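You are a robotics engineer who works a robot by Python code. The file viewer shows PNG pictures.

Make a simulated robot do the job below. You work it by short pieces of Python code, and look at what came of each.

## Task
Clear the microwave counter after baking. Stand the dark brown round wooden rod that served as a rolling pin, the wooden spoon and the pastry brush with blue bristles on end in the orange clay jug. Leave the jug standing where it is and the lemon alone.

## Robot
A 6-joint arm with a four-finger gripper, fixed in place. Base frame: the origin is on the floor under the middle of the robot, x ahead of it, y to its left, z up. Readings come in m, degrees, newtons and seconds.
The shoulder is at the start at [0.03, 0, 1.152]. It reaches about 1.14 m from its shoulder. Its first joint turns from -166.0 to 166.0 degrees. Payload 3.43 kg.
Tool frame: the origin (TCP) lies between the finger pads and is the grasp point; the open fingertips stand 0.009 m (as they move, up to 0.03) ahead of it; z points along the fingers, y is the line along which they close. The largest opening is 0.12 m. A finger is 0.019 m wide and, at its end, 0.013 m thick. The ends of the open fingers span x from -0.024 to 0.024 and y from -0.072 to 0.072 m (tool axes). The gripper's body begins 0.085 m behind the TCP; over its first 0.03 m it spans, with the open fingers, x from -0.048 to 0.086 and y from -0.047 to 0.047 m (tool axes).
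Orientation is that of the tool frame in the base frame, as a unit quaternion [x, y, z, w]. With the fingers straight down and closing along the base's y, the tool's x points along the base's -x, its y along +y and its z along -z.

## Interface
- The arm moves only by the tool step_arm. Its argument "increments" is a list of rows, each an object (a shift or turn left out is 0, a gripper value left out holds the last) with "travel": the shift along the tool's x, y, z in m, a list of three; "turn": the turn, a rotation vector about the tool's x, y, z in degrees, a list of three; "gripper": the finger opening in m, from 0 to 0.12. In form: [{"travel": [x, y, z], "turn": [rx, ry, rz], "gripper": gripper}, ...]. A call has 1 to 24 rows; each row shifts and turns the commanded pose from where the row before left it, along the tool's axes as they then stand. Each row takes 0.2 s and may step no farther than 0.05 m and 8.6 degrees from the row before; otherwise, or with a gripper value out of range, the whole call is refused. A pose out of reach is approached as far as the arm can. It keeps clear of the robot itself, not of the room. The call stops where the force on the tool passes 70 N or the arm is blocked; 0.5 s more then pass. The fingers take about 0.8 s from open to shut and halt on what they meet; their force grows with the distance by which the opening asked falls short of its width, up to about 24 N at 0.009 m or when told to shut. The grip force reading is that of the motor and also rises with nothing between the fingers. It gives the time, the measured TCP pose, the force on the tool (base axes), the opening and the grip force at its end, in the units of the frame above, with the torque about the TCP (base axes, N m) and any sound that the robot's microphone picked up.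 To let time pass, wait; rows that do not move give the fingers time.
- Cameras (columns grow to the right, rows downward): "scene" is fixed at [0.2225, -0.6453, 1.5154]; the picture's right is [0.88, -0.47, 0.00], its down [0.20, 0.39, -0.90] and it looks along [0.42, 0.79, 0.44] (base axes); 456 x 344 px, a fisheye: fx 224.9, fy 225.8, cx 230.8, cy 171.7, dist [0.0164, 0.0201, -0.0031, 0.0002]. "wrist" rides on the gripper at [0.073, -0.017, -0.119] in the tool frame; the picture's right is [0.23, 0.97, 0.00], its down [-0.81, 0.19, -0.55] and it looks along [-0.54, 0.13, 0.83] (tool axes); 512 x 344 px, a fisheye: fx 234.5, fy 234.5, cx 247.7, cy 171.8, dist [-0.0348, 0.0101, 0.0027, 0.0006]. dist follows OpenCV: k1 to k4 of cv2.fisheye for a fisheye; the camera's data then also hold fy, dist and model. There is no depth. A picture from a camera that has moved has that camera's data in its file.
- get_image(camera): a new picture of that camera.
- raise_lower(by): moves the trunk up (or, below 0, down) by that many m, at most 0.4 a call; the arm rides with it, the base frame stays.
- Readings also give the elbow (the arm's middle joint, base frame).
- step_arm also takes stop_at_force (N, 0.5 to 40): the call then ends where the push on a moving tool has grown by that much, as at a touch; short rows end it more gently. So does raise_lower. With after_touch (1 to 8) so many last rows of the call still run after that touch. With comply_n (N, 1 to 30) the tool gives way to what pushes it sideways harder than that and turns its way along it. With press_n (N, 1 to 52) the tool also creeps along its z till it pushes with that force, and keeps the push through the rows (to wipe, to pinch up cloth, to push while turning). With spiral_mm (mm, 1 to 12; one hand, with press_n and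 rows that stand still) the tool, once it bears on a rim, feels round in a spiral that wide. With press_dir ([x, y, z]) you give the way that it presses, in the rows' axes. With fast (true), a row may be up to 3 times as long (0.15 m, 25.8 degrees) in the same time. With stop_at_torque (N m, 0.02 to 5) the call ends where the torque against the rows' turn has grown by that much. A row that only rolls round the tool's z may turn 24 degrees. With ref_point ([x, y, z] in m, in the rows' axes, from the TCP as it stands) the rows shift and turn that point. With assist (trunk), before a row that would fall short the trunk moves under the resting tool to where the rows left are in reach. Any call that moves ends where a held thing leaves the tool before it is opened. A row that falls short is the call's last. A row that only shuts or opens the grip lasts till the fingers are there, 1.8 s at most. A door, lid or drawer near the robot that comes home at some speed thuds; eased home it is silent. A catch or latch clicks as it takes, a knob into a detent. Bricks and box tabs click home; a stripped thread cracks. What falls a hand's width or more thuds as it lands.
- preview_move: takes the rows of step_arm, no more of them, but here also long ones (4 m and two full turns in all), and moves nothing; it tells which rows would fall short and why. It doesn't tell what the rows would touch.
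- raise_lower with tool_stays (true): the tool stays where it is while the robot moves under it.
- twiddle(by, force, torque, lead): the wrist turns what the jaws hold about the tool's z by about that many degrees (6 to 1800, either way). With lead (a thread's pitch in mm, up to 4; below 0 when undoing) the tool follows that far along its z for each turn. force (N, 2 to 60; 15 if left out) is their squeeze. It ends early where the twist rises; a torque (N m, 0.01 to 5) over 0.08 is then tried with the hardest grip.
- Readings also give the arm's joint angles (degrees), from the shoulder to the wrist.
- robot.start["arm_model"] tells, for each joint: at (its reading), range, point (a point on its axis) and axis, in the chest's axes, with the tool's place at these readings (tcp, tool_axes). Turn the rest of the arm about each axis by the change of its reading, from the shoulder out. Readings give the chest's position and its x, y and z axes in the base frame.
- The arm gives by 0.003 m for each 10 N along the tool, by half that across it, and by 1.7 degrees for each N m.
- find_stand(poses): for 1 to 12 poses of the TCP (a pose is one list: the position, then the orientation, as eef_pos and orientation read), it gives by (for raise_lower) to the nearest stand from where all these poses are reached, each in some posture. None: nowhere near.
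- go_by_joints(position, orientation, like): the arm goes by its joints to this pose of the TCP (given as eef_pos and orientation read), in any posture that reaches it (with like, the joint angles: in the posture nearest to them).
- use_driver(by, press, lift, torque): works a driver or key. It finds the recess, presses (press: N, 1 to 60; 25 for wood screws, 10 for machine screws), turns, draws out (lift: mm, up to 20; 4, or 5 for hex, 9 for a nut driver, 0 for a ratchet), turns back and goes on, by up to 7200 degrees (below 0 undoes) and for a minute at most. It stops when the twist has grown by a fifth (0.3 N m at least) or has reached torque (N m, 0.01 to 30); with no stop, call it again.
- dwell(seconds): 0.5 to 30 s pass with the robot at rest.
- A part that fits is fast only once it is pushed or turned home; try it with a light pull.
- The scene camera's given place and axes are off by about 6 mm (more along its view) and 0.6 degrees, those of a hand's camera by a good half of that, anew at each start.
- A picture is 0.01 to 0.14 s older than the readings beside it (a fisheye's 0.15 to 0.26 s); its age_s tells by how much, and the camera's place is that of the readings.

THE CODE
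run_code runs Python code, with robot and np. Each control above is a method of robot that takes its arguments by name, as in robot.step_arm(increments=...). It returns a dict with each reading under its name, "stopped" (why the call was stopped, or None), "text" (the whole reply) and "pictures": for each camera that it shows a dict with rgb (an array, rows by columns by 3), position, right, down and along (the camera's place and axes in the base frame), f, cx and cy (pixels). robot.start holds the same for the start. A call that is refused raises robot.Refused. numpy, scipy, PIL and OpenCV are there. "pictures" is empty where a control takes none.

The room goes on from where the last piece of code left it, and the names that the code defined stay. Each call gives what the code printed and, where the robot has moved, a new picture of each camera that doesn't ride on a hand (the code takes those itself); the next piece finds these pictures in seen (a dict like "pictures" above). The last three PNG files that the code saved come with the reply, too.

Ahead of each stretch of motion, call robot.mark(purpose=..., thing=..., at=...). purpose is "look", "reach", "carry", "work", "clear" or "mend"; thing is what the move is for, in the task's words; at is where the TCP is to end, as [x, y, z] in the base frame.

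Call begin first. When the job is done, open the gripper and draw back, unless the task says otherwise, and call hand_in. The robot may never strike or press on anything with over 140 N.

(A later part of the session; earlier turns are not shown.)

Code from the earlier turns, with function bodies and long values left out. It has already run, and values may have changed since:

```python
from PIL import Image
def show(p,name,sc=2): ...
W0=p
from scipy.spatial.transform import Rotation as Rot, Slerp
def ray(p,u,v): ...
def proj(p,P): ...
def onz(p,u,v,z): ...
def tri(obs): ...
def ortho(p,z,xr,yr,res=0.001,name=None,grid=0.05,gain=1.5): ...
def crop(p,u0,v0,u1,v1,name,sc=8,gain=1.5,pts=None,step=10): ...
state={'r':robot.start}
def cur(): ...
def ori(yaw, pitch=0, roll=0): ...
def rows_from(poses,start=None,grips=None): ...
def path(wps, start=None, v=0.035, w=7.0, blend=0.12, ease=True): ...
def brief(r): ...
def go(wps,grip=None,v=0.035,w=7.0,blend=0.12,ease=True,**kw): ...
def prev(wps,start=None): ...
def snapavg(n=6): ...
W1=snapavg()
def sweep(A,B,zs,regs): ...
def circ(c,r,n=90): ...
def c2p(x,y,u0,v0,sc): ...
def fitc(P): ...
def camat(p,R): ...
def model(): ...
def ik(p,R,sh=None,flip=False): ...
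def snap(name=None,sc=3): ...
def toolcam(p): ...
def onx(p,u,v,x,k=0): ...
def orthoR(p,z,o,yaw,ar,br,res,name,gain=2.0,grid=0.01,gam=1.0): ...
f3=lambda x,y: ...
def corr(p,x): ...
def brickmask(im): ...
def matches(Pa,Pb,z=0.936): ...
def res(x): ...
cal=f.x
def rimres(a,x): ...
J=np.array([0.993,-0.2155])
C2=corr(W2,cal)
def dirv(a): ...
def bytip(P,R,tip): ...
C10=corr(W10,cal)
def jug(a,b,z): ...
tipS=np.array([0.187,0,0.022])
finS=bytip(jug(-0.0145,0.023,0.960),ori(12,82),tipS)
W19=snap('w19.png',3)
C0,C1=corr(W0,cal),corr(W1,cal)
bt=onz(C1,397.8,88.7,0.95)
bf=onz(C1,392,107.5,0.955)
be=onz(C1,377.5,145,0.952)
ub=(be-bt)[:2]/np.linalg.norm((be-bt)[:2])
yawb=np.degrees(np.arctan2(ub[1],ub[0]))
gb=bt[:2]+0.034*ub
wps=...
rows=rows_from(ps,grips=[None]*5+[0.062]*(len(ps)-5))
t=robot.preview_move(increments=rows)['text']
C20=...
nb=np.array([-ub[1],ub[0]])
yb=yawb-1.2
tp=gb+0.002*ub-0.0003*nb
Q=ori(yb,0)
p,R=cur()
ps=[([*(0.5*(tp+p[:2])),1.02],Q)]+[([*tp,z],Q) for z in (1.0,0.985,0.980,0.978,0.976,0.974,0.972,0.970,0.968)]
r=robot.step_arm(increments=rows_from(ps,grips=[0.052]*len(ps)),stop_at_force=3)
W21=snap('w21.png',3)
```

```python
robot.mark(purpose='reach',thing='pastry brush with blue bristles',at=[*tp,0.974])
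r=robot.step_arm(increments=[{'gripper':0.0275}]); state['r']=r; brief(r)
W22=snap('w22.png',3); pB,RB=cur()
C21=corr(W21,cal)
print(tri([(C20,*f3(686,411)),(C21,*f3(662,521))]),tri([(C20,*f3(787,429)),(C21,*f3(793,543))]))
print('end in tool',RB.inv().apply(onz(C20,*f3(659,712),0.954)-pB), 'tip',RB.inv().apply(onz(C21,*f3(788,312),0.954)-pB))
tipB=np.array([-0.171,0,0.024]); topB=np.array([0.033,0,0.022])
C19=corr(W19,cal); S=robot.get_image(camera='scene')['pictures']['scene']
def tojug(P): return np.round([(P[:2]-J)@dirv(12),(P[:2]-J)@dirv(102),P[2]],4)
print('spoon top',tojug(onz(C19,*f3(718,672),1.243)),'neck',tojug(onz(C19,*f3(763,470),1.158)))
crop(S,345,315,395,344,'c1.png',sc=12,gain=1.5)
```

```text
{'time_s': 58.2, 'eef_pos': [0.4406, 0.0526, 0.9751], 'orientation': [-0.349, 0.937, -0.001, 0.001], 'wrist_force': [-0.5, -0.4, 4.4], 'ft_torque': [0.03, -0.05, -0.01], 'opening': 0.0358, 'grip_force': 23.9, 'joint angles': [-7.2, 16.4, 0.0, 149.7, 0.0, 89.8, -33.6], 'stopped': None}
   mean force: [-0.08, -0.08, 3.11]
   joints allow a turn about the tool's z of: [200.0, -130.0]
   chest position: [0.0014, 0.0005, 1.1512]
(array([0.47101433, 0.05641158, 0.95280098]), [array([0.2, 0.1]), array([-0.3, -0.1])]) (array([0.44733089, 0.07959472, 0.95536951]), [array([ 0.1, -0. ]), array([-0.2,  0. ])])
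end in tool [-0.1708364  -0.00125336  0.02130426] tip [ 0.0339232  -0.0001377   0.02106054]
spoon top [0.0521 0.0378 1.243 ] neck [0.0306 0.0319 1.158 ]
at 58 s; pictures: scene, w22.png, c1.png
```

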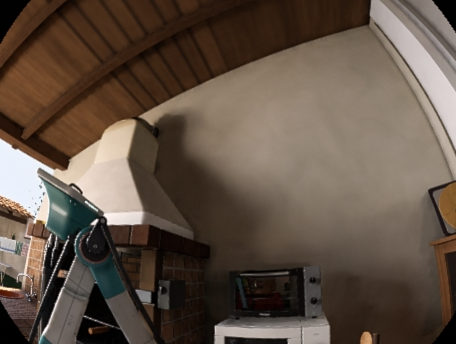

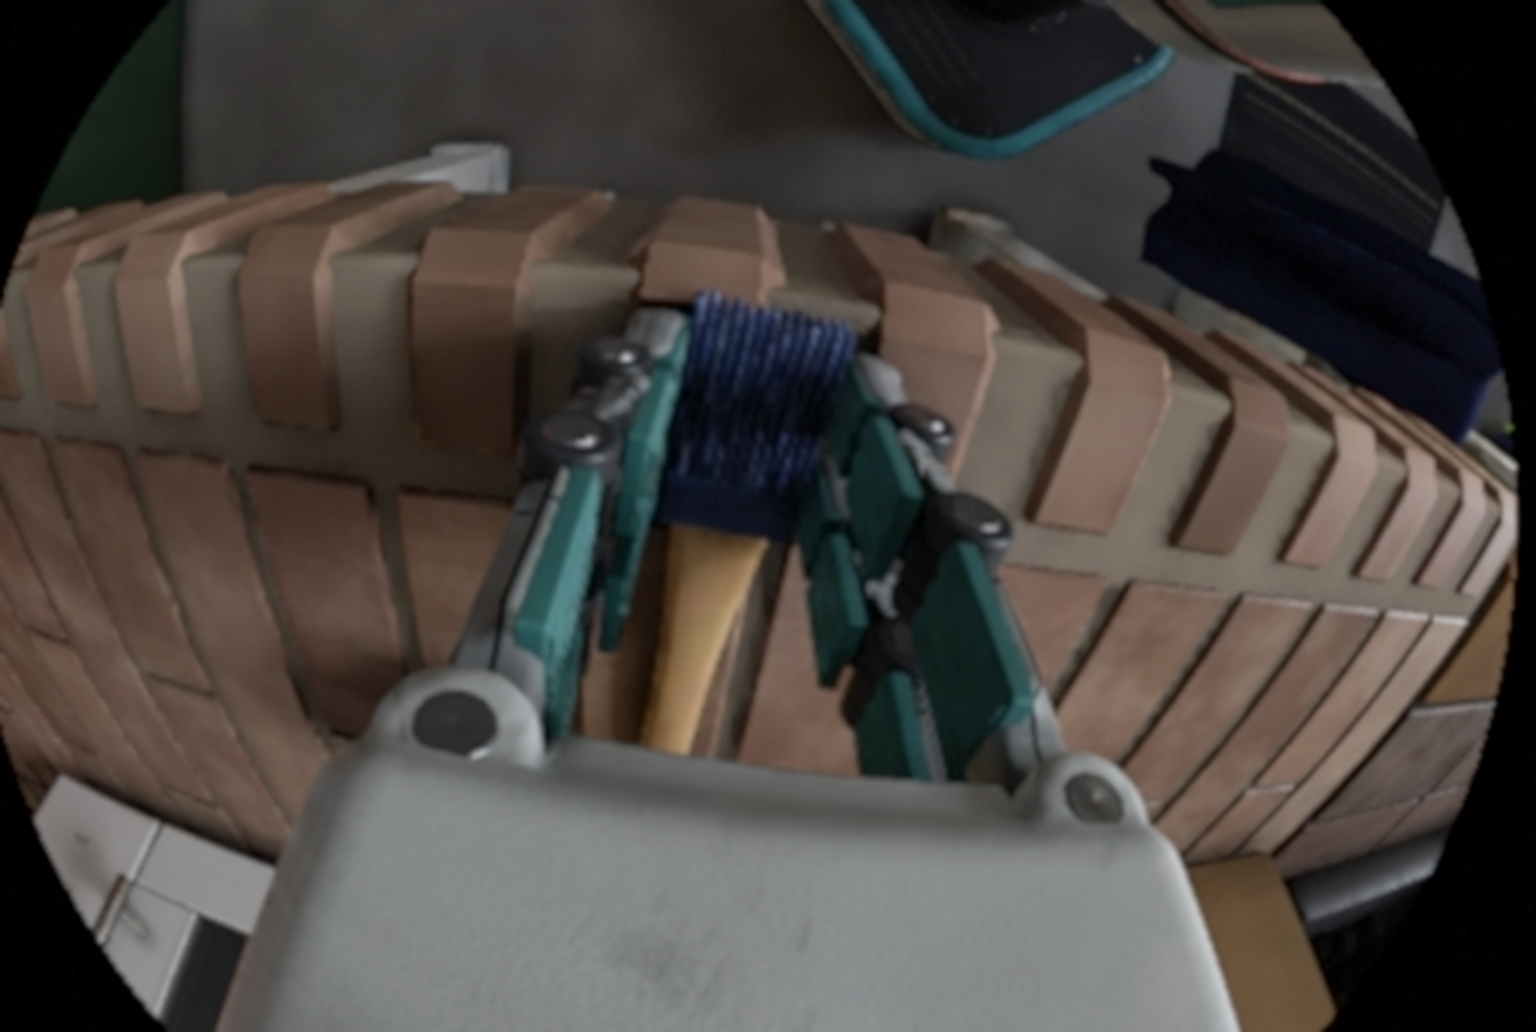

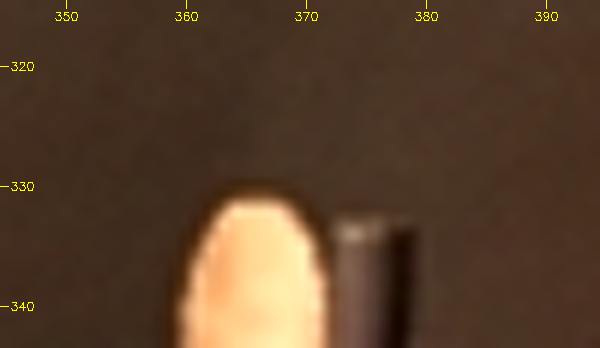

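```python
p,R=cur(); tipB=np.array([-0.171,0,0.023])
def lean(Q,deg): return Rot.from_rotvec(np.radians(-deg)*np.array([*dirv(12),0]))*Q   # top toward +b
finB=bytip(jug(-0.018,-0.0185,0.976),lean(ori(12,84,180),1.5),tipB)
wps=[([p[0]+0.003,p[1],1.075],ori(yb,0,2)),([0.55,-0.04,1.18],ori(33,18,62)),([0.71,-0.145,1.27],ori(23,48,125)),([0.885,-0.232,1.33],ori(13,82,177)),bytip(jug(-0.014,-0.015,1.15),ori(12,88,180),tipB)]
ps=path(wps,v=0.03,w=7.8)
for q,Q in ps[::2]+[ps[-1],finB]: print(np.round(q,3),np.round(q+Q.apply(tipB),3),ik(q,Q))
rows=rows_from(ps); print(len(ps),max(np.linalg.norm(a['turn']) for a in rows))
print(robot.preview_move(increments=rows_from(ps[1::2]+[ps[-1],finB]))['text'])
print(tojug(finB[0]+finB[1].apply([0,0,0.022])))
```

```text
[0.441 0.053 0.99 ] [0.571 0.164 0.967] [ -7.   8.  55.  -0.  43. -33. 422.]
[0.443 0.052 1.048] [0.576 0.16  1.025] [ -7.   3.  58.   0.  51. -32. 439.]
[0.457 0.041 1.087] [0.604 0.129 1.07 ] [ -4.   0.  61.   2.  56. -28. 459.]
[0.48  0.021 1.111] [0.645 0.069 1.103] [  0.   0.  64.   6.  56. -20. 478.]
[5.030e-01 1.000e-03 1.134e+00] [0.675 0.006 1.132] [  4.   0.  66.  10.  57. -10. 496.]
[ 0.526 -0.019  1.157] [ 0.694 -0.058  1.159] [  8.   1.  69.  13.  56.  -0. 514.]
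[ 0.551 -0.04   1.179] [ 0.704 -0.119  1.181] [ 10.   1.  72.  16.  55.  10. 533.]
[ 0.581 -0.06   1.198] [ 0.713 -0.172  1.19 ] [ 14.   4.  76.  23.  55.  17. 555.]
[ 0.613 -0.081  1.215] [ 0.718 -0.216  1.192] [ 18.   6.  79.  30.  54.  24. 576.]
[ 0.645 -0.102  1.233] [ 0.719 -0.251  1.19 ] [ 20.   8.  82.  37.  53.  32. 594.]
[ 0.676 -0.123  1.251] [ 0.719 -0.277  1.187] [ 22.  10.  85.  43.  50.  41. 609.]
[ 0.709 -0.144  1.268] [ 0.723 -0.291  1.18 ] [ 23.  13.  88.  49.  46.  50. 625.]
[ 0.748 -0.164  1.283] [ 0.748 -0.291  1.166] [ 25.  17.  91.  61.  45.  54. 646.]
[ 0.789 -0.184  1.297] [ 0.782 -0.281  1.154] [ 26.  22.  95.  73.  45.  57. 667.]
[ 0.829 -0.204  1.311] [ 0.822 -0.266  1.15 ] [ 26.  26.  99.  86.  43.  60. 687.]
[ 0.871 -0.224  1.324] [ 0.869 -0.248  1.153] [ 25.  31. 104.  98.  40.  63. 708.]
[ 0.922 -0.234  1.326] [ 0.93  -0.237  1.154] [ 24.  37. 111. 107.  38.  63. 743.]
[ 0.966 -0.237  1.322] [ 0.982 -0.233  1.15 ] [ 22.  44. 119. 112.  37.  62. 776.]
[ 0.966 -0.237  1.322] [ 0.982 -0.233  1.15 ] [ 22.  44. 119. 112.  37.  62. 776.]
[ 0.973 -0.234  1.148] [ 0.979 -0.237  0.976] [ 22.  53. 116. 122.  41.  45. 762.]
35 7.6359809737178646
every row is in reach
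[-1.1000e-03 -1.4000e-02  1.1461e+00]
at 58 s; pictures: scene
```

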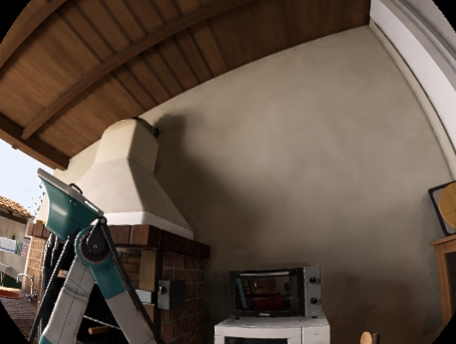

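```python
robot.mark(purpose='carry',thing='pastry brush with blue bristles',at=[float(a) for a in finB[0]])
p,R=cur()
r=go([([p[0],p[1],1.05],ori(yb,0,0))],v=0.016)
W23=snap('w23.png',2)
im=np.hstack([W22['rgb'][60:260,180:330],W23['rgb'][60:260,180:330]]); Image.fromarray(np.clip(im*1.6,0,255).astype(np.uint8)).resize((1200,800),Image.BICUBIC).save('c2.png')
```

```text
{'time_s': 60.0, 'eef_pos': [0.4412, 0.0535, 1.048], 'orientation': [-0.349, 0.937, 0.0, 0.0], 'wrist_force': [0.1, 0.2, -0.1], 'ft_torque': [0.03, 0.01, 0.03], 'opening': 0.0358, 'grip_force': 23.4, 'joint angles': [-7.2, 5.9, 0.0, 135.3, 0.0, 89.9, -33.6], 'stopped': None}
   joints allow a turn about the tool's z of: [200.0, -130.0]
   chest position: [0.0014, 0.0006, 1.1512]
at 60 s; pictures: scene, w23.png, c2.png
```

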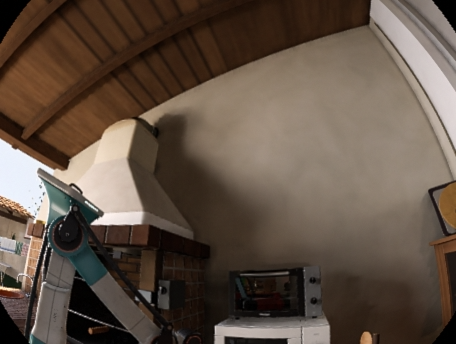

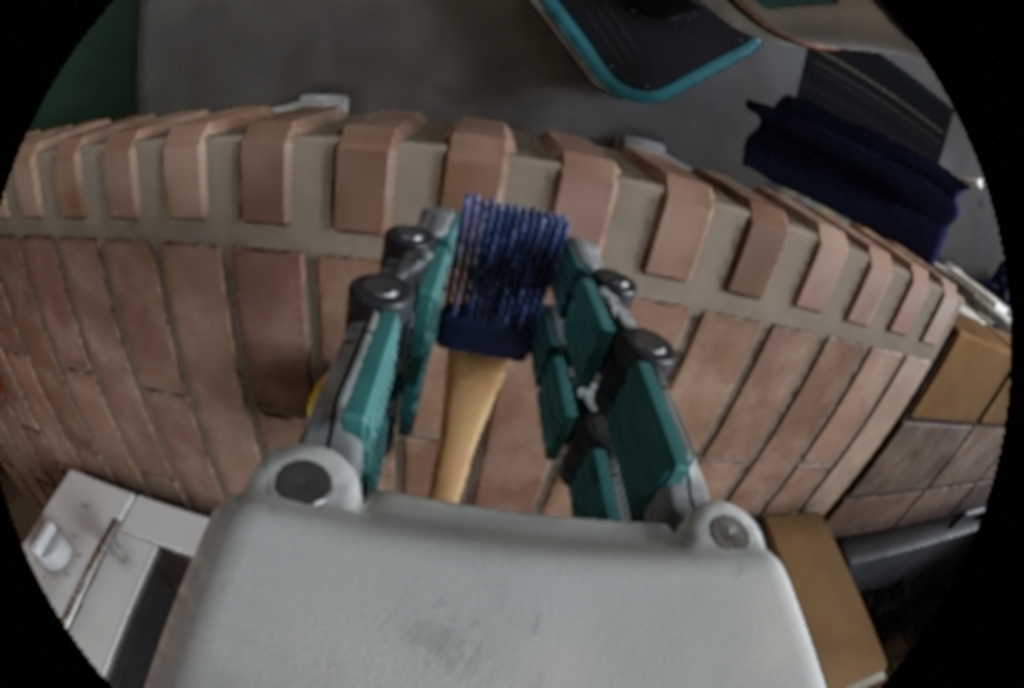

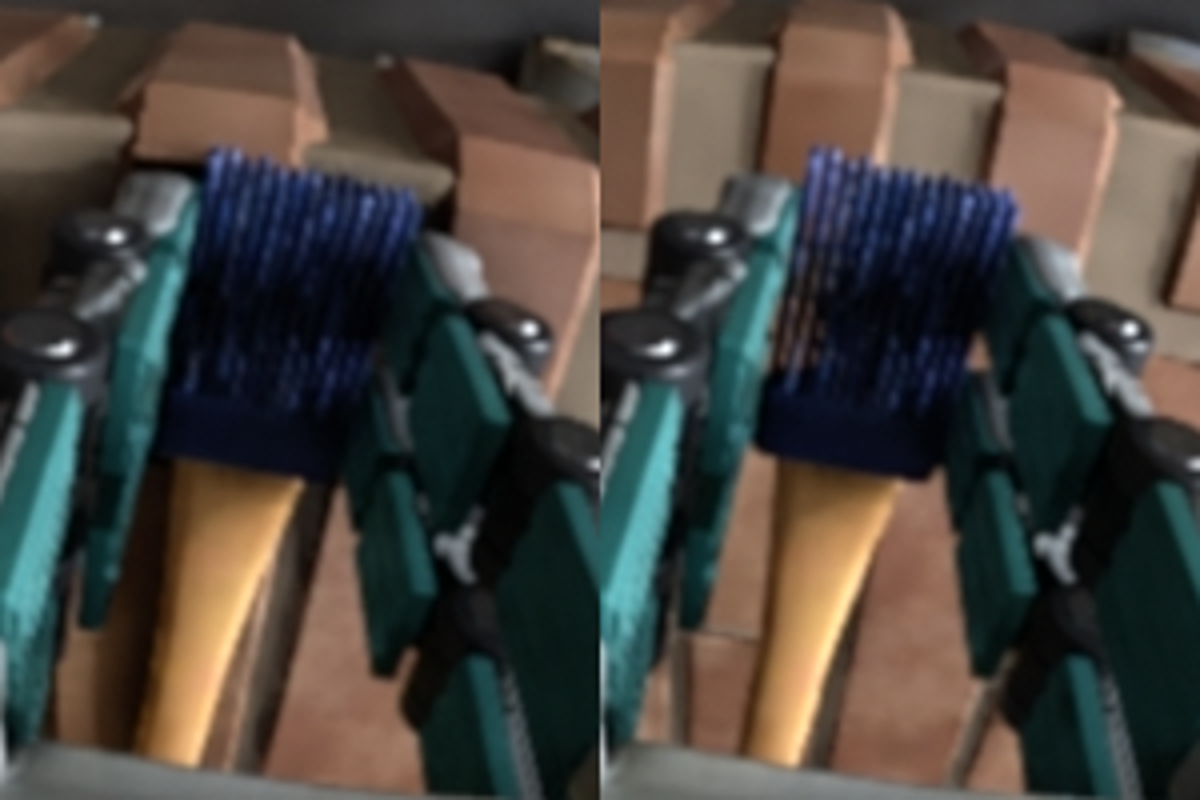

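```python
wps=[([0.54,-0.03,1.18],ori(34,16,58)),([0.70,-0.14,1.27],ori(24,45,117)),([0.86,-0.222,1.325],ori(15,76,168))]
ps=path(wps,v=0.04,w=8.5); rows=rows_from(ps); print(len(ps),max(np.linalg.norm(a['turn']) for a in rows))
print([np.round(q+Q.apply(tipB),3).tolist() for q,Q in ps[:6]+ps[-2:]])
robot.mark(purpose='carry',thing='pastry brush with blue bristles',at=[float(a) for a in finB[0]])
if len(ps)<=24:
    r=go(wps,v=0.04,w=8.5)
    W24=snap('w24.png',3); C24=corr(W24,cal)
    rodl=np.linspace(jug(-0.004,-0.001,0.948),jug(0.065,0,1.239),16)[8:]; spl=np.linspace(jug(-0.016,0.023,0.946),jug(0.052,0.038,1.243),16)[8:]
    crop(W24,170,60,350,260,'c1.png',sc=5,gain=1.8,pts=proj(C24,np.vstack([circ([*J,1.115],0.0525,30),rodl,spl])))
    S=robot.get_image(camera='scene')['pictures']['scene']
    p,R=cur(); line=np.linspace(p+R.apply(tipB),p+R.apply(topB),12)
    crop(S,310,260,410,344,'c2.png',sc=10,gain=1.3,pts=proj(S,line))
```

```text
25 8.474215425809867
[[0.585, 0.151, 1.036], [0.611, 0.12, 1.058], [0.634, 0.088, 1.08], [0.654, 0.054, 1.101], [0.67, 0.019, 1.121], [0.682, -0.016, 1.141], [0.84, -0.266, 1.156], [0.852, -0.261, 1.157]]
at 60 s; pictures: none, as the robot has not moved
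```

```python
wps=[([0.54,-0.03,1.18],ori(34,16,56)),([0.70,-0.14,1.27],ori(24,44,114)),([0.86,-0.222,1.325],ori(15,74,163))]
ps=path(wps,v=0.04,w=8.55); rows=rows_from(ps); print(len(ps),max(np.linalg.norm(a['turn']) for a in rows))
robot.mark(purpose='carry',thing='pastry brush with blue bristles',at=[float(a) for a in finB[0]])
if len(ps)<=24:
    r=go(wps,v=0.04,w=8.55)
    W24=snap('w24.png',3); C24=corr(W24,cal)
    rodl=np.linspace(jug(-0.004,-0.001,0.948),jug(0.065,0,1.239),16)[8:]; spl=np.linspace(jug(-0.016,0.023,0.946),jug(0.052,0.038,1.243),16)[8:]
    crop(W24,170,60,350,260,'c1.png',sc=5,gain=1.8,pts=proj(C24,np.vstack([circ([*J,1.115],0.0525,30),rodl,spl])))
    S=robot.get_image(camera='scene')['pictures']['scene']
    p,R=cur(); line=np.linspace(p+R.apply(tipB),p+R.apply(topB),12)
    crop(S,310,260,410,344,'c2.png',sc=10,gain=1.3,pts=proj(S,line))
```

```text
25 8.259096985729109
at 60 s; pictures: none, as the robot has not moved
```

```python
for k in range(0,20):
    wps=[([0.54,-0.03,1.18],ori(34,16,56)),([0.70,-0.14,1.27],ori(24,44,113)),([0.86,-0.222,1.325],ori(15,74-k*0.5,163-k))]
    ps=path(wps,v=0.04,w=8.55)
    if len(ps)<=24: break
rows=rows_from(ps); print(k,len(ps),max(np.linalg.norm(a['turn']) for a in rows))
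robot.mark(purpose='carry',thing='pastry brush with blue bristles',at=[float(a) for a in finB[0]])
r=go(wps,v=0.04,w=8.55)
W24=snap('w24.png',3); C24=corr(W24,cal)
rodl=np.linspace(jug(-0.004,-0.001,0.948),jug(0.065,0,1.239),16)[8:]; spl=np.linspace(jug(-0.016,0.023,0.946),jug(0.052,0.038,1.243),16)[8:]
crop(W24,170,60,350,260,'c1.png',sc=5,gain=1.8,pts=proj(C24,np.vstack([circ([*J,1.115],0.0525,30),rodl,spl])))
S=robot.get_image(camera='scene')['pictures']['scene']
p,R=cur(); line=np.linspace(p+R.apply(tipB),p+R.apply(topB),12)
crop(S,310,260,410,344,'c2.png',sc=10,gain=1.3,pts=proj(S,line))
```

```text
2 24 8.523962708624438
{'time_s': 65.3, 'eef_pos': [0.8602, -0.2281, 1.32], 'orientation': [0.77, 0.235, 0.593, 0.02], 'wrist_force': [-0.1, 1.2, 0.0], 'ft_torque': [0.0, 0.01, 0.0], 'opening': 0.0358, 'grip_force': 23.7, 'joint angles': [25.5, 29.1, 0.0, 108.2, 64.8, 43.5, 90.0], 'stopped': None}
   joints allow a turn about the tool's z of: [80.0, -260.0]
   chest position: [0.0042, -0.0011, 1.1519]
at 65 s; pictures: scene, w24.png, c1.png, c2.png
```

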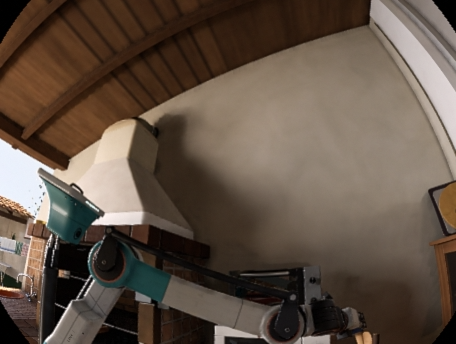

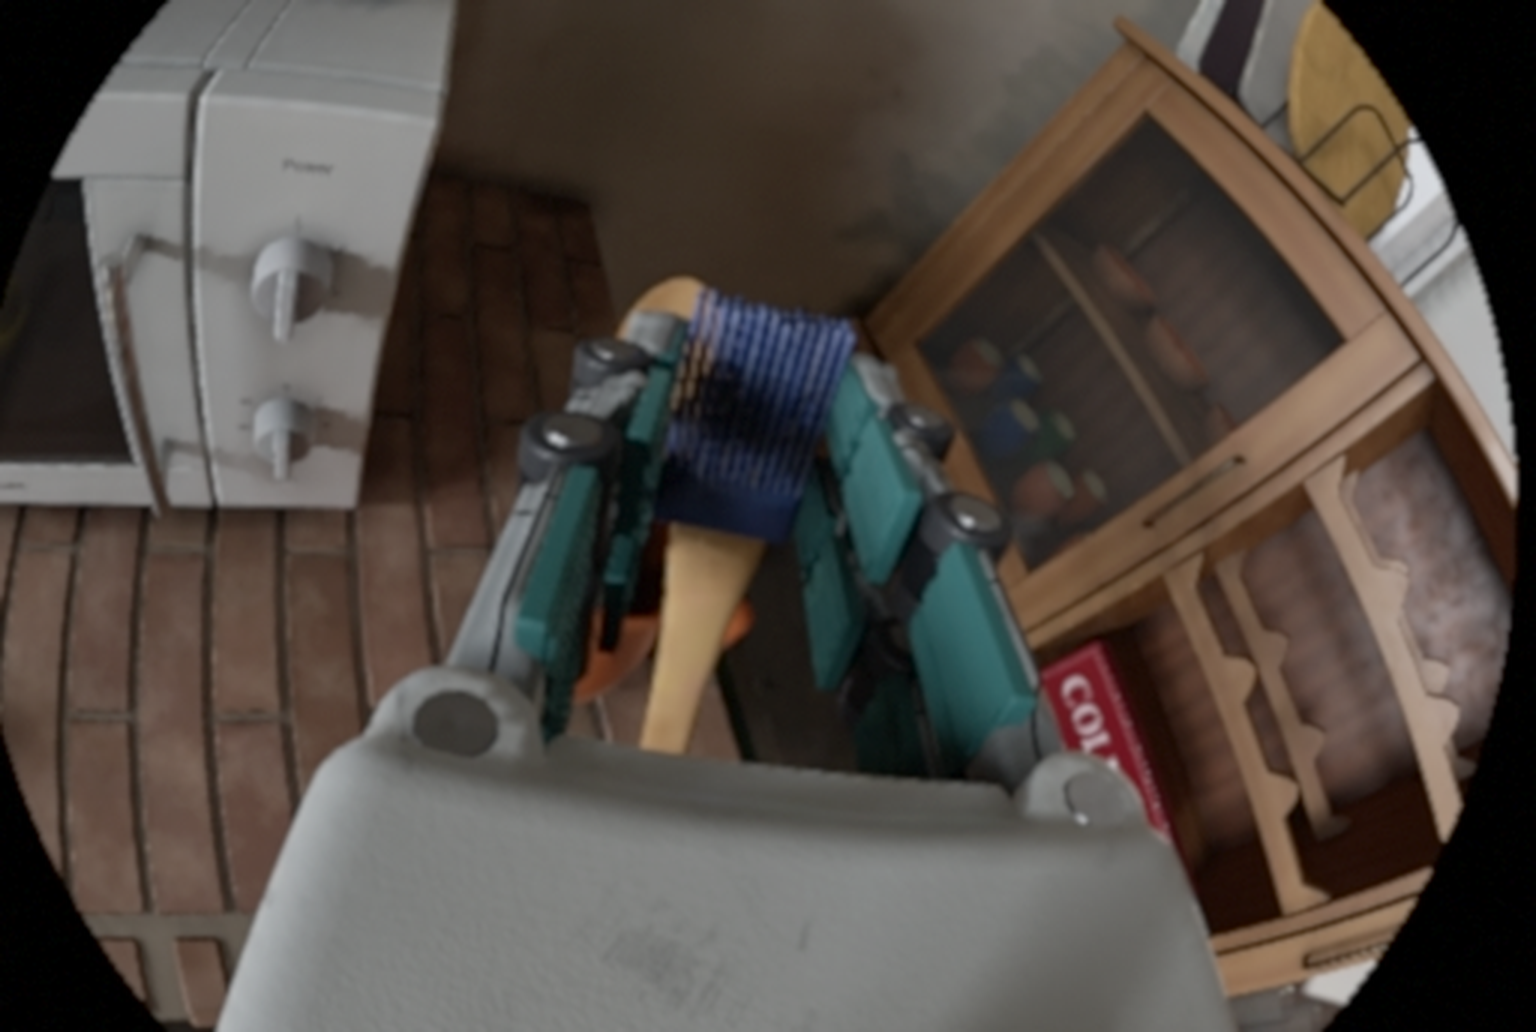

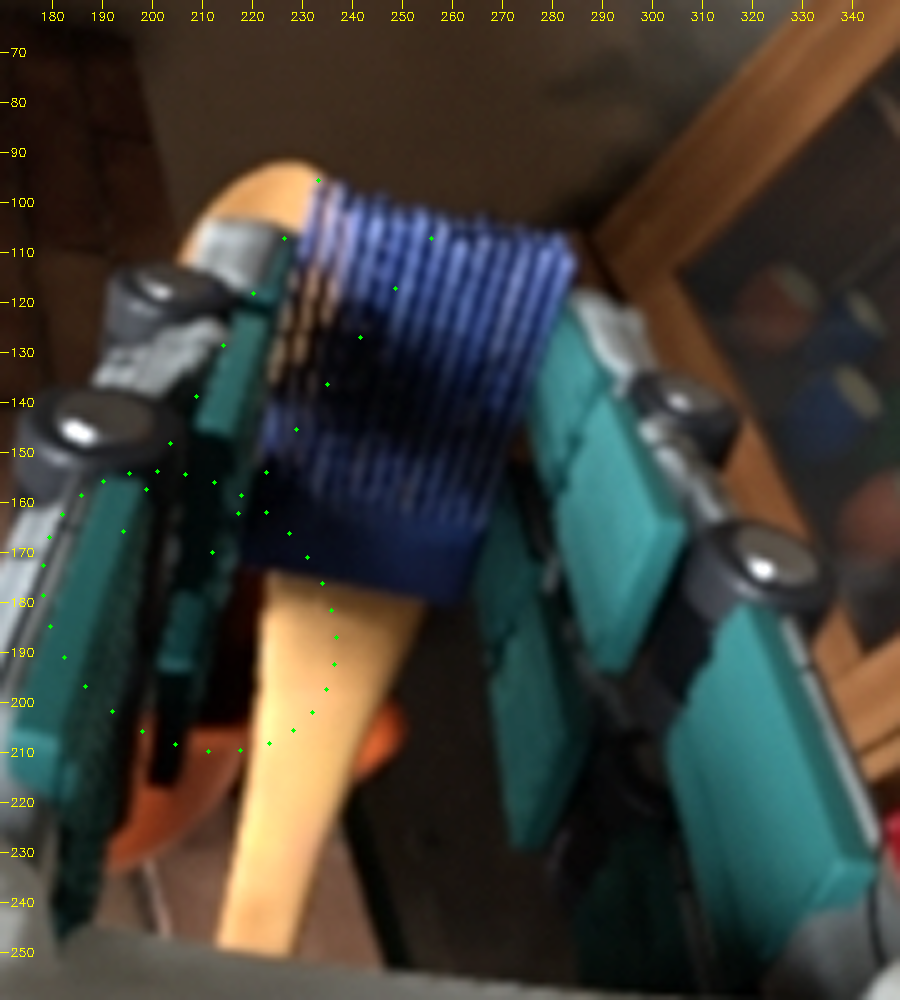

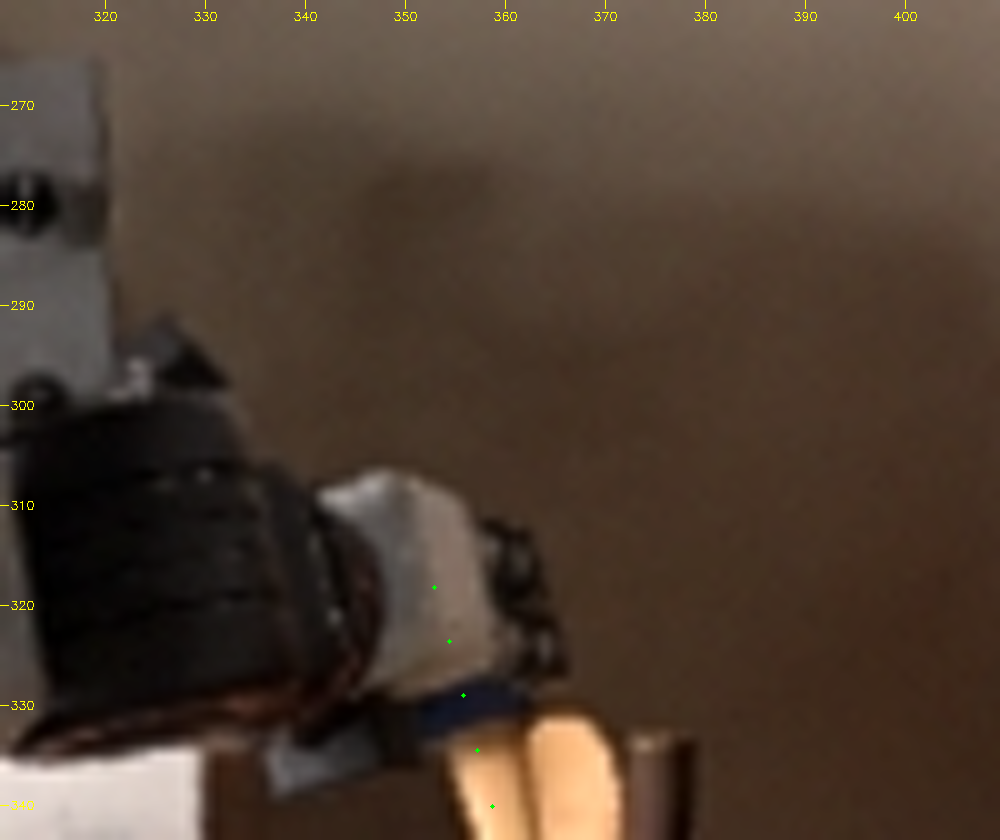

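```python
wps=[bytip(jug(-0.022,-0.016,1.152),ori(12,87,180),tipB),bytip(jug(-0.011,-0.014,1.125),ori(12,88,180),tipB),bytip(jug(-0.011,-0.015,1.075),ori(12,86.5,180),tipB),bytip(jug(-0.0165,-0.018,0.995),lean(ori(12,84.5,180),1.2),tipB)]
ps=path(wps,v=0.018,w=5)
print(len(ps),[tojug(q+Q.apply(tipB)).round(3).tolist() for q,Q in ps])
robot.mark(purpose='carry',thing='pastry brush with blue bristles',at=[float(a) for a in finB[0]])
r=go(wps,v=0.018,w=5)
p,R=cur(); print('foot',tojug(p+R.apply(tipB)))
W25=snap('w25.png',3); C25=corr(W25,cal)
crop(W25,140,40,350,270,'c1.png',sc=5,gain=1.8,pts=proj(C25,np.vstack([circ([*J,1.115],0.0525,40),rodl,spl])))
```

```text
16 [[-0.144, -0.039, 1.157], [-0.122, -0.035, 1.154], [-0.1, -0.03, 1.152], [-0.077, -0.026, 1.151], [-0.054, -0.022, 1.151], [-0.033, -0.018, 1.15], [-0.019, -0.015, 1.14], [-0.013, -0.014, 1.125], [-0.011, -0.014, 1.108], [-0.011, -0.015, 1.09], [-0.011, -0.015, 1.073], [-0.012, -0.016, 1.056], [-0.014, -0.016, 1.038], [-0.015, -0.017, 1.021], [-0.016, -0.018, 1.004], [-0.016, -0.018, 0.995]]
{'time_s': 69.5, 'eef_pos': [0.9729, -0.2307, 1.1691], 'orientation': [0.735, 0.081, 0.67, -0.062], 'wrist_force': [-0.2, 0.0, -0.4], 'ft_torque': [-0.04, -0.01, 0.01], 'opening': 0.0358, 'grip_force': 23.7, 'joint angles': [21.7, 52.7, 0.0, 122.7, 80.6, 33.6, 96.8], 'stopped': None}
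   joints allow a turn about the tool's z of: [70.0, -270.0]
   chest position: [0.0039, -0.0001, 1.1513]
foot [-0.016  -0.0137  0.9967]
at 70 s; pictures: scene, w25.png, c1.png
```

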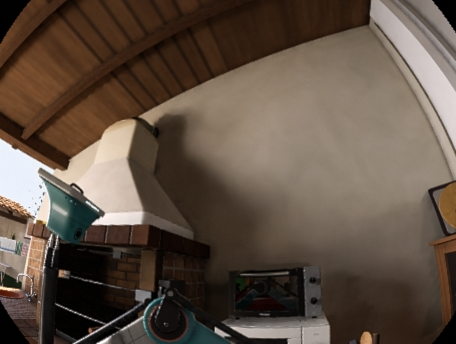

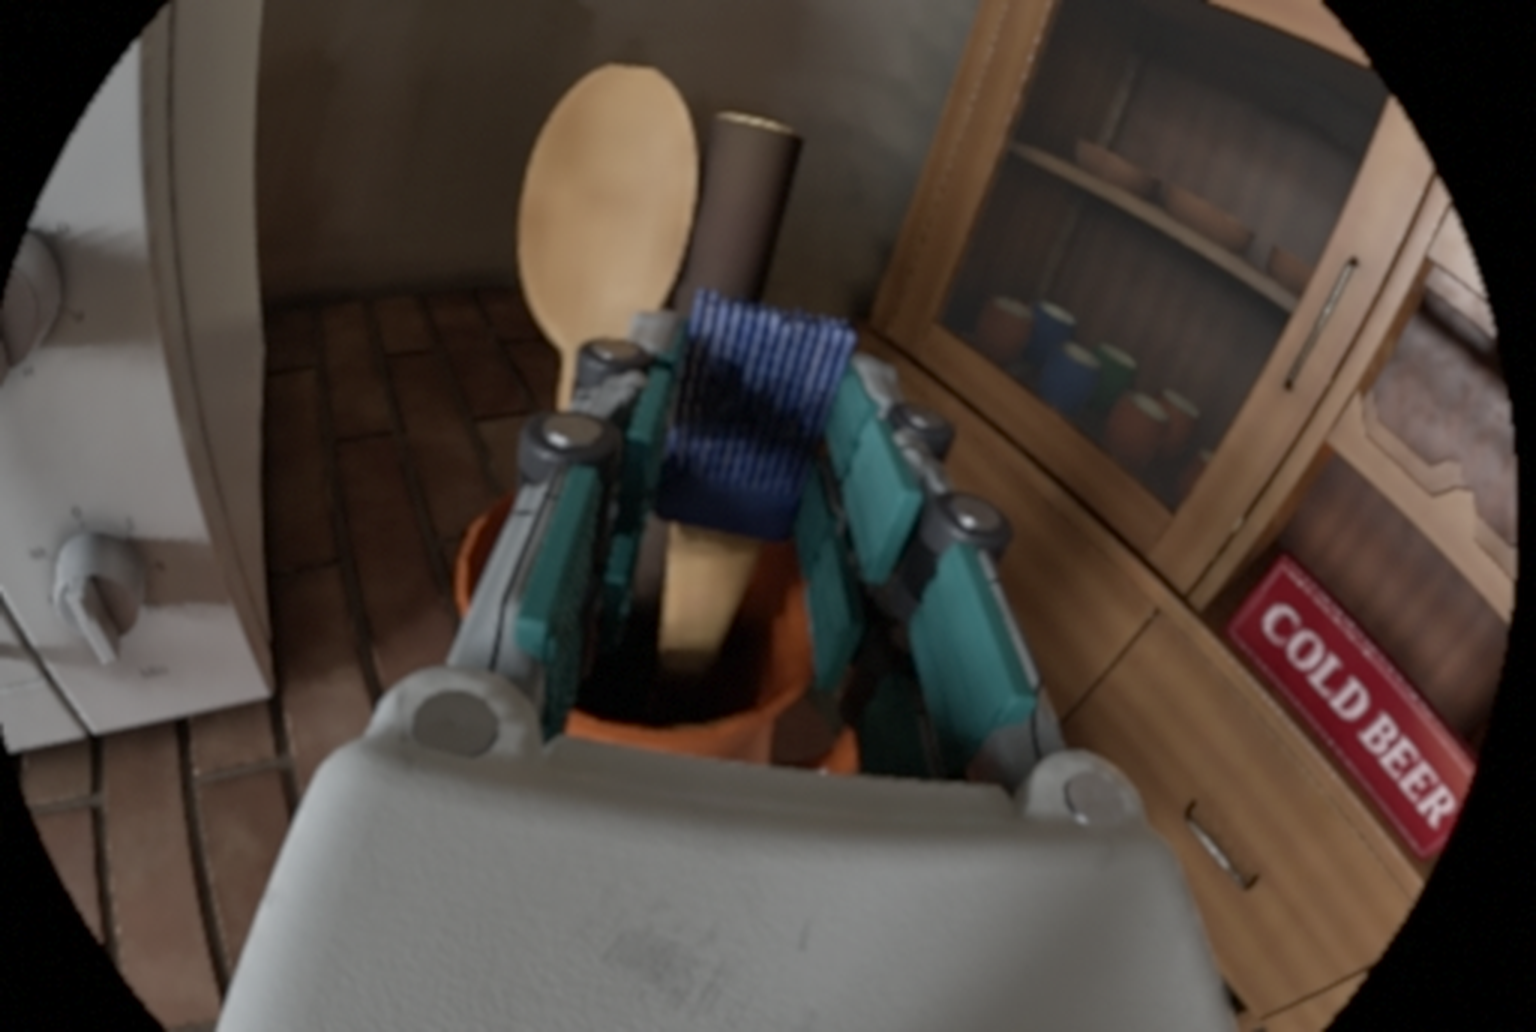

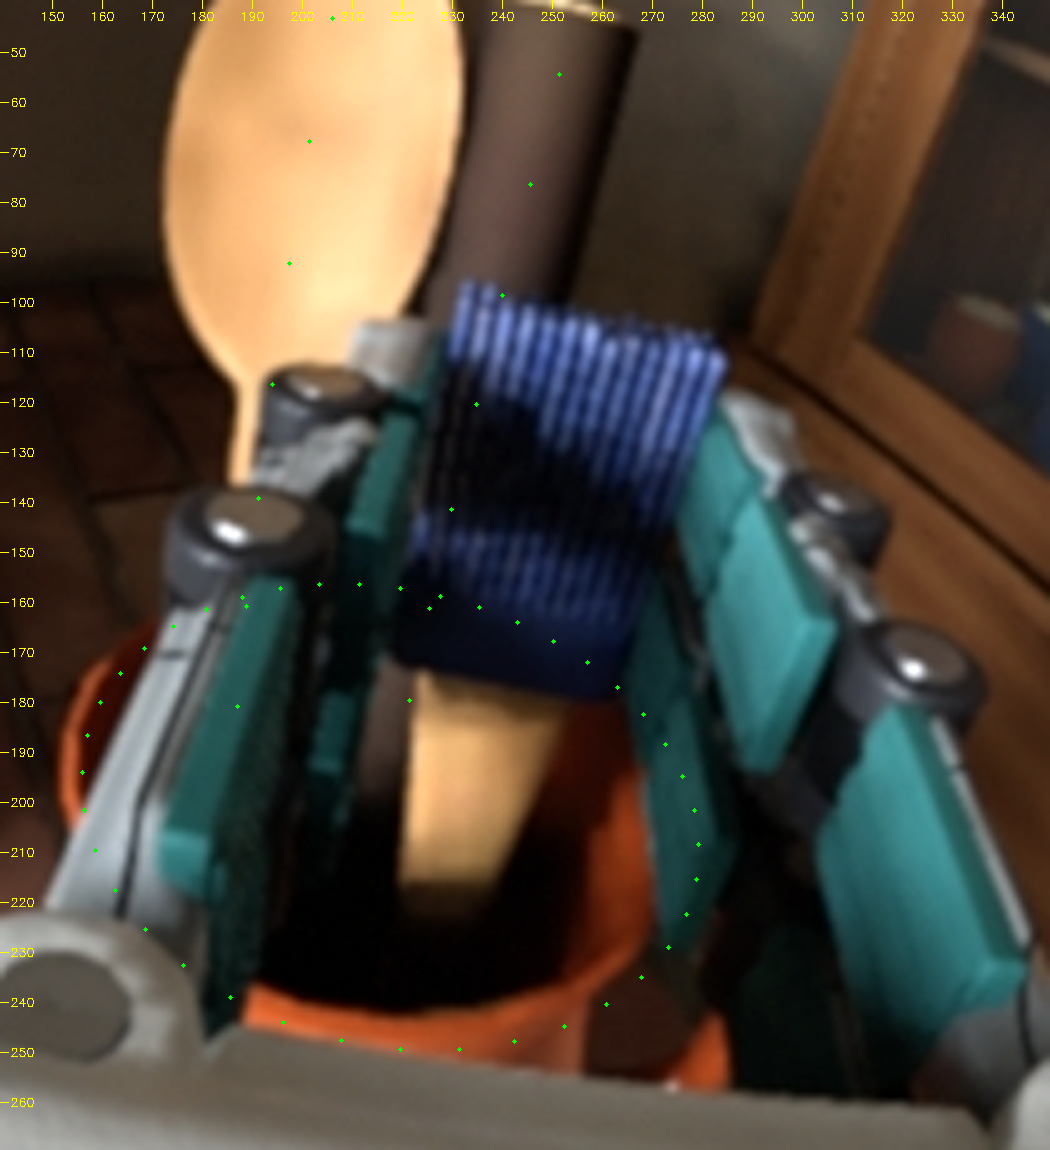

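```python
finB=bytip(jug(-0.018,-0.0155,0.977),lean(ori(12,84,180),1.5),tipB)
robot.mark(purpose='carry',thing='pastry brush with blue bristles',at=[float(a) for a in finB[0]])
r=go([finB],v=0.005,ease=False,stop_at_force=3)
p,R=cur(); print('foot',tojug(p+R.apply(tipB)))
robot.mark(purpose='clear',thing='pastry brush with blue bristles',at=[0.85,-0.26,1.21])
r=robot.step_arm(increments=[{'gripper':0.040},{'gripper':0.052}]); state['r']=r; brief(r)
W26=snap('w26.png',3)
```

```text
{'time_s': 70.8, 'eef_pos': [0.9738, -0.2322, 1.1522], 'orientation': [0.738, 0.088, 0.666, -0.06], 'wrist_force': [-0.1, -0.2, -0.2], 'ft_torque': [0.03, 0.01, 0.02], 'opening': 0.0358, 'grip_force': 23.8, 'joint angles': [21.9, 54.2, 0.0, 123.8, 79.5, 34.3, 97.0], 'stopped': None}
   joints allow a turn about the tool's z of: [70.0, -270.0]
   chest position: [0.0039, -0.0002, 1.1513]
foot [-0.0174 -0.0173  0.9798]
{'time_s': 72.0, 'eef_pos': [0.9739, -0.2323, 1.1523], 'orientation': [0.74, 0.086, 0.665, -0.06], 'wrist_force': [0.4, 0.7, 0.3], 'ft_torque': [0.02, 0.01, -0.01], 'opening': 0.0515, 'grip_force': 0.1, 'joint angles': [21.9, 54.2, 0.0, 123.7, 79.3, 34.3, 97.3], 'stopped': None}
   mean force: [0.02, -0.08, -0.08]
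   joints allow a turn about the tool's z of: [70.0, -270.0]
   chest position: [0.0039, -0.0002, 1.1513]
at 72 s; pictures: scene, w26.png
```

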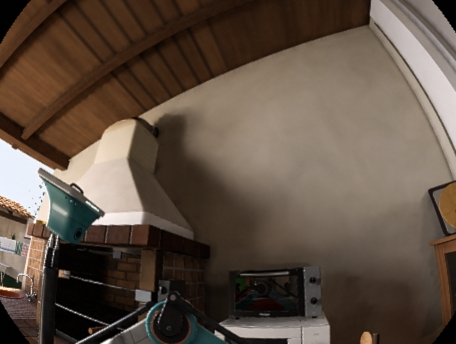

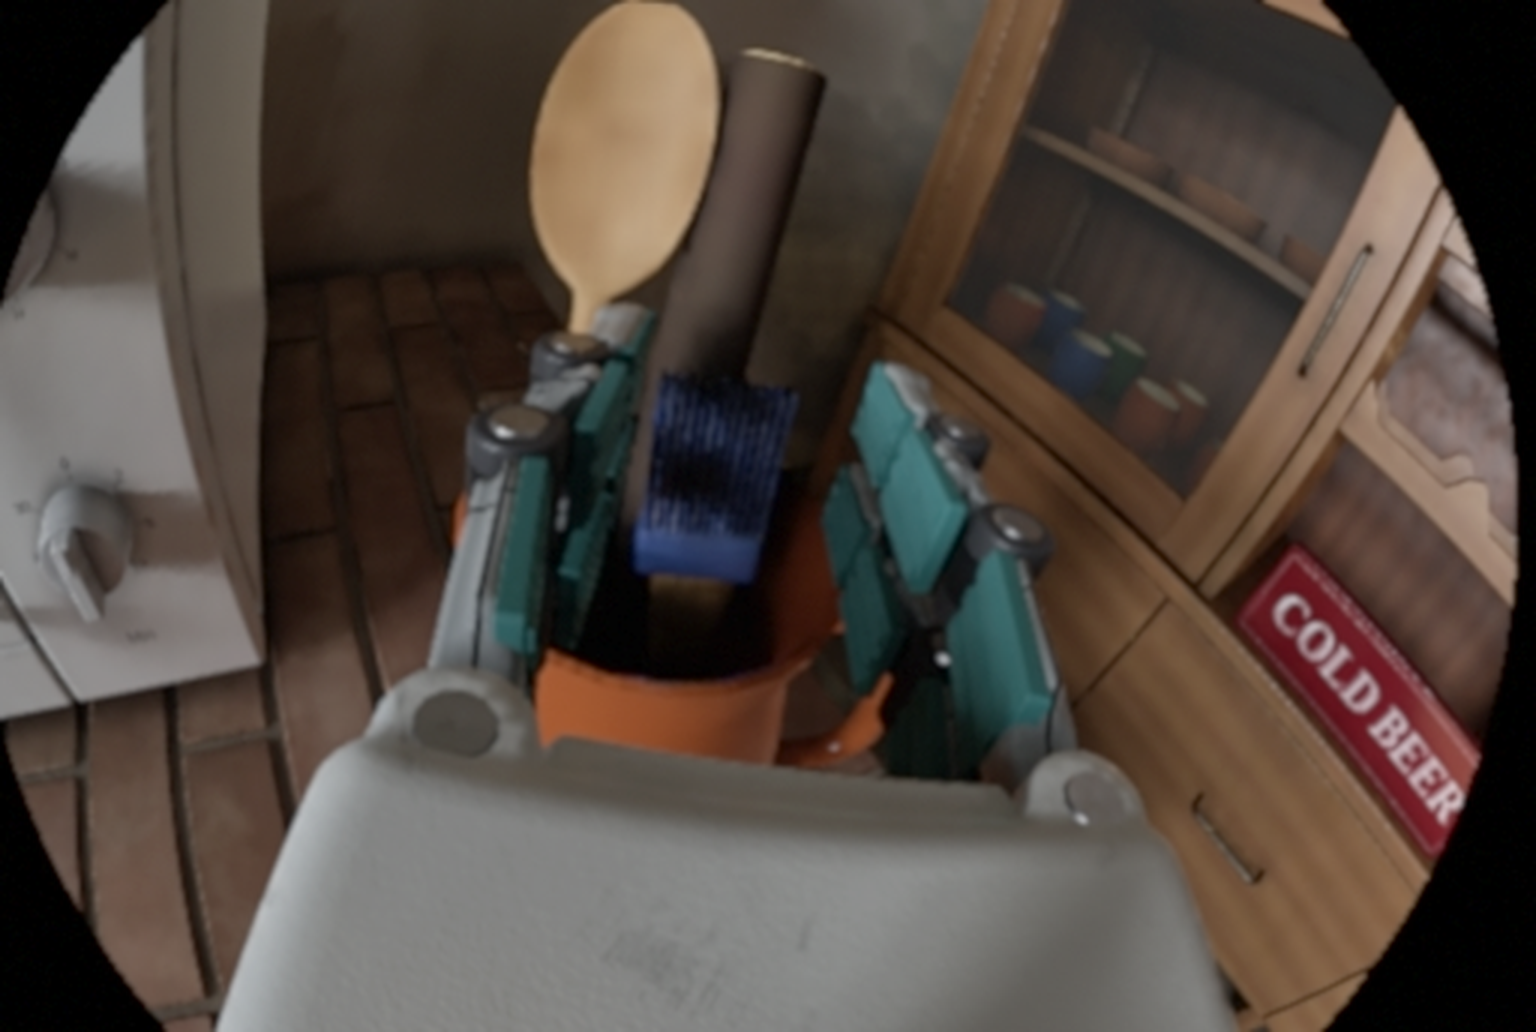

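```python
p,R=cur(); tp=[0.80,-0.268,1.21]
ps=path([(p+R.apply([0.008,0,-0.06]),R),(tp,ori(14,72,180))],v=0.028)
robot.mark(purpose='clear',thing='pastry brush with blue bristles',at=tp)
r=robot.step_arm(increments=rows_from(ps,grips=[None]*3+[0.12]*(len(ps)-3))); state['r']=r; brief(r)
W27=snap('w27.png',3); C27=corr(W27,cal); C26=corr(W26,cal)
crop(W27,160,50,330,250,'c1.png',sc=5,gain=1.7,pts=proj(C27,np.vstack([circ([*J,1.115],0.0525,30),circ([*J,0.944],0.042,20)])))
L=np.array([0.5748,0.0877,0.968])
crop(W23,120,150,220,240,'c2.png',sc=6,gain=1.5,pts=proj(corr(W23,cal),circ(L,0.027,20)))
```

```text
{'time_s': 74.0, 'eef_pos': [0.8001, -0.2695, 1.207], 'orientation': [0.803, 0.099, 0.584, -0.072], 'wrist_force': [0.4, 0.7, -0.4], 'ft_torque': [0.03, 0.05, 0.03], 'opening': 0.1199, 'grip_force': 0.1, 'joint angles': [30.8, 31.6, 0.0, 125.3, 65.5, 47.5, 107.0], 'stopped': None}
   joints allow a turn about the tool's z of: [60.0, -280.0]
   chest position: [0.0036, -0.0012, 1.152]
at 74 s; pictures: scene, w27.png, c1.png, c2.png
```

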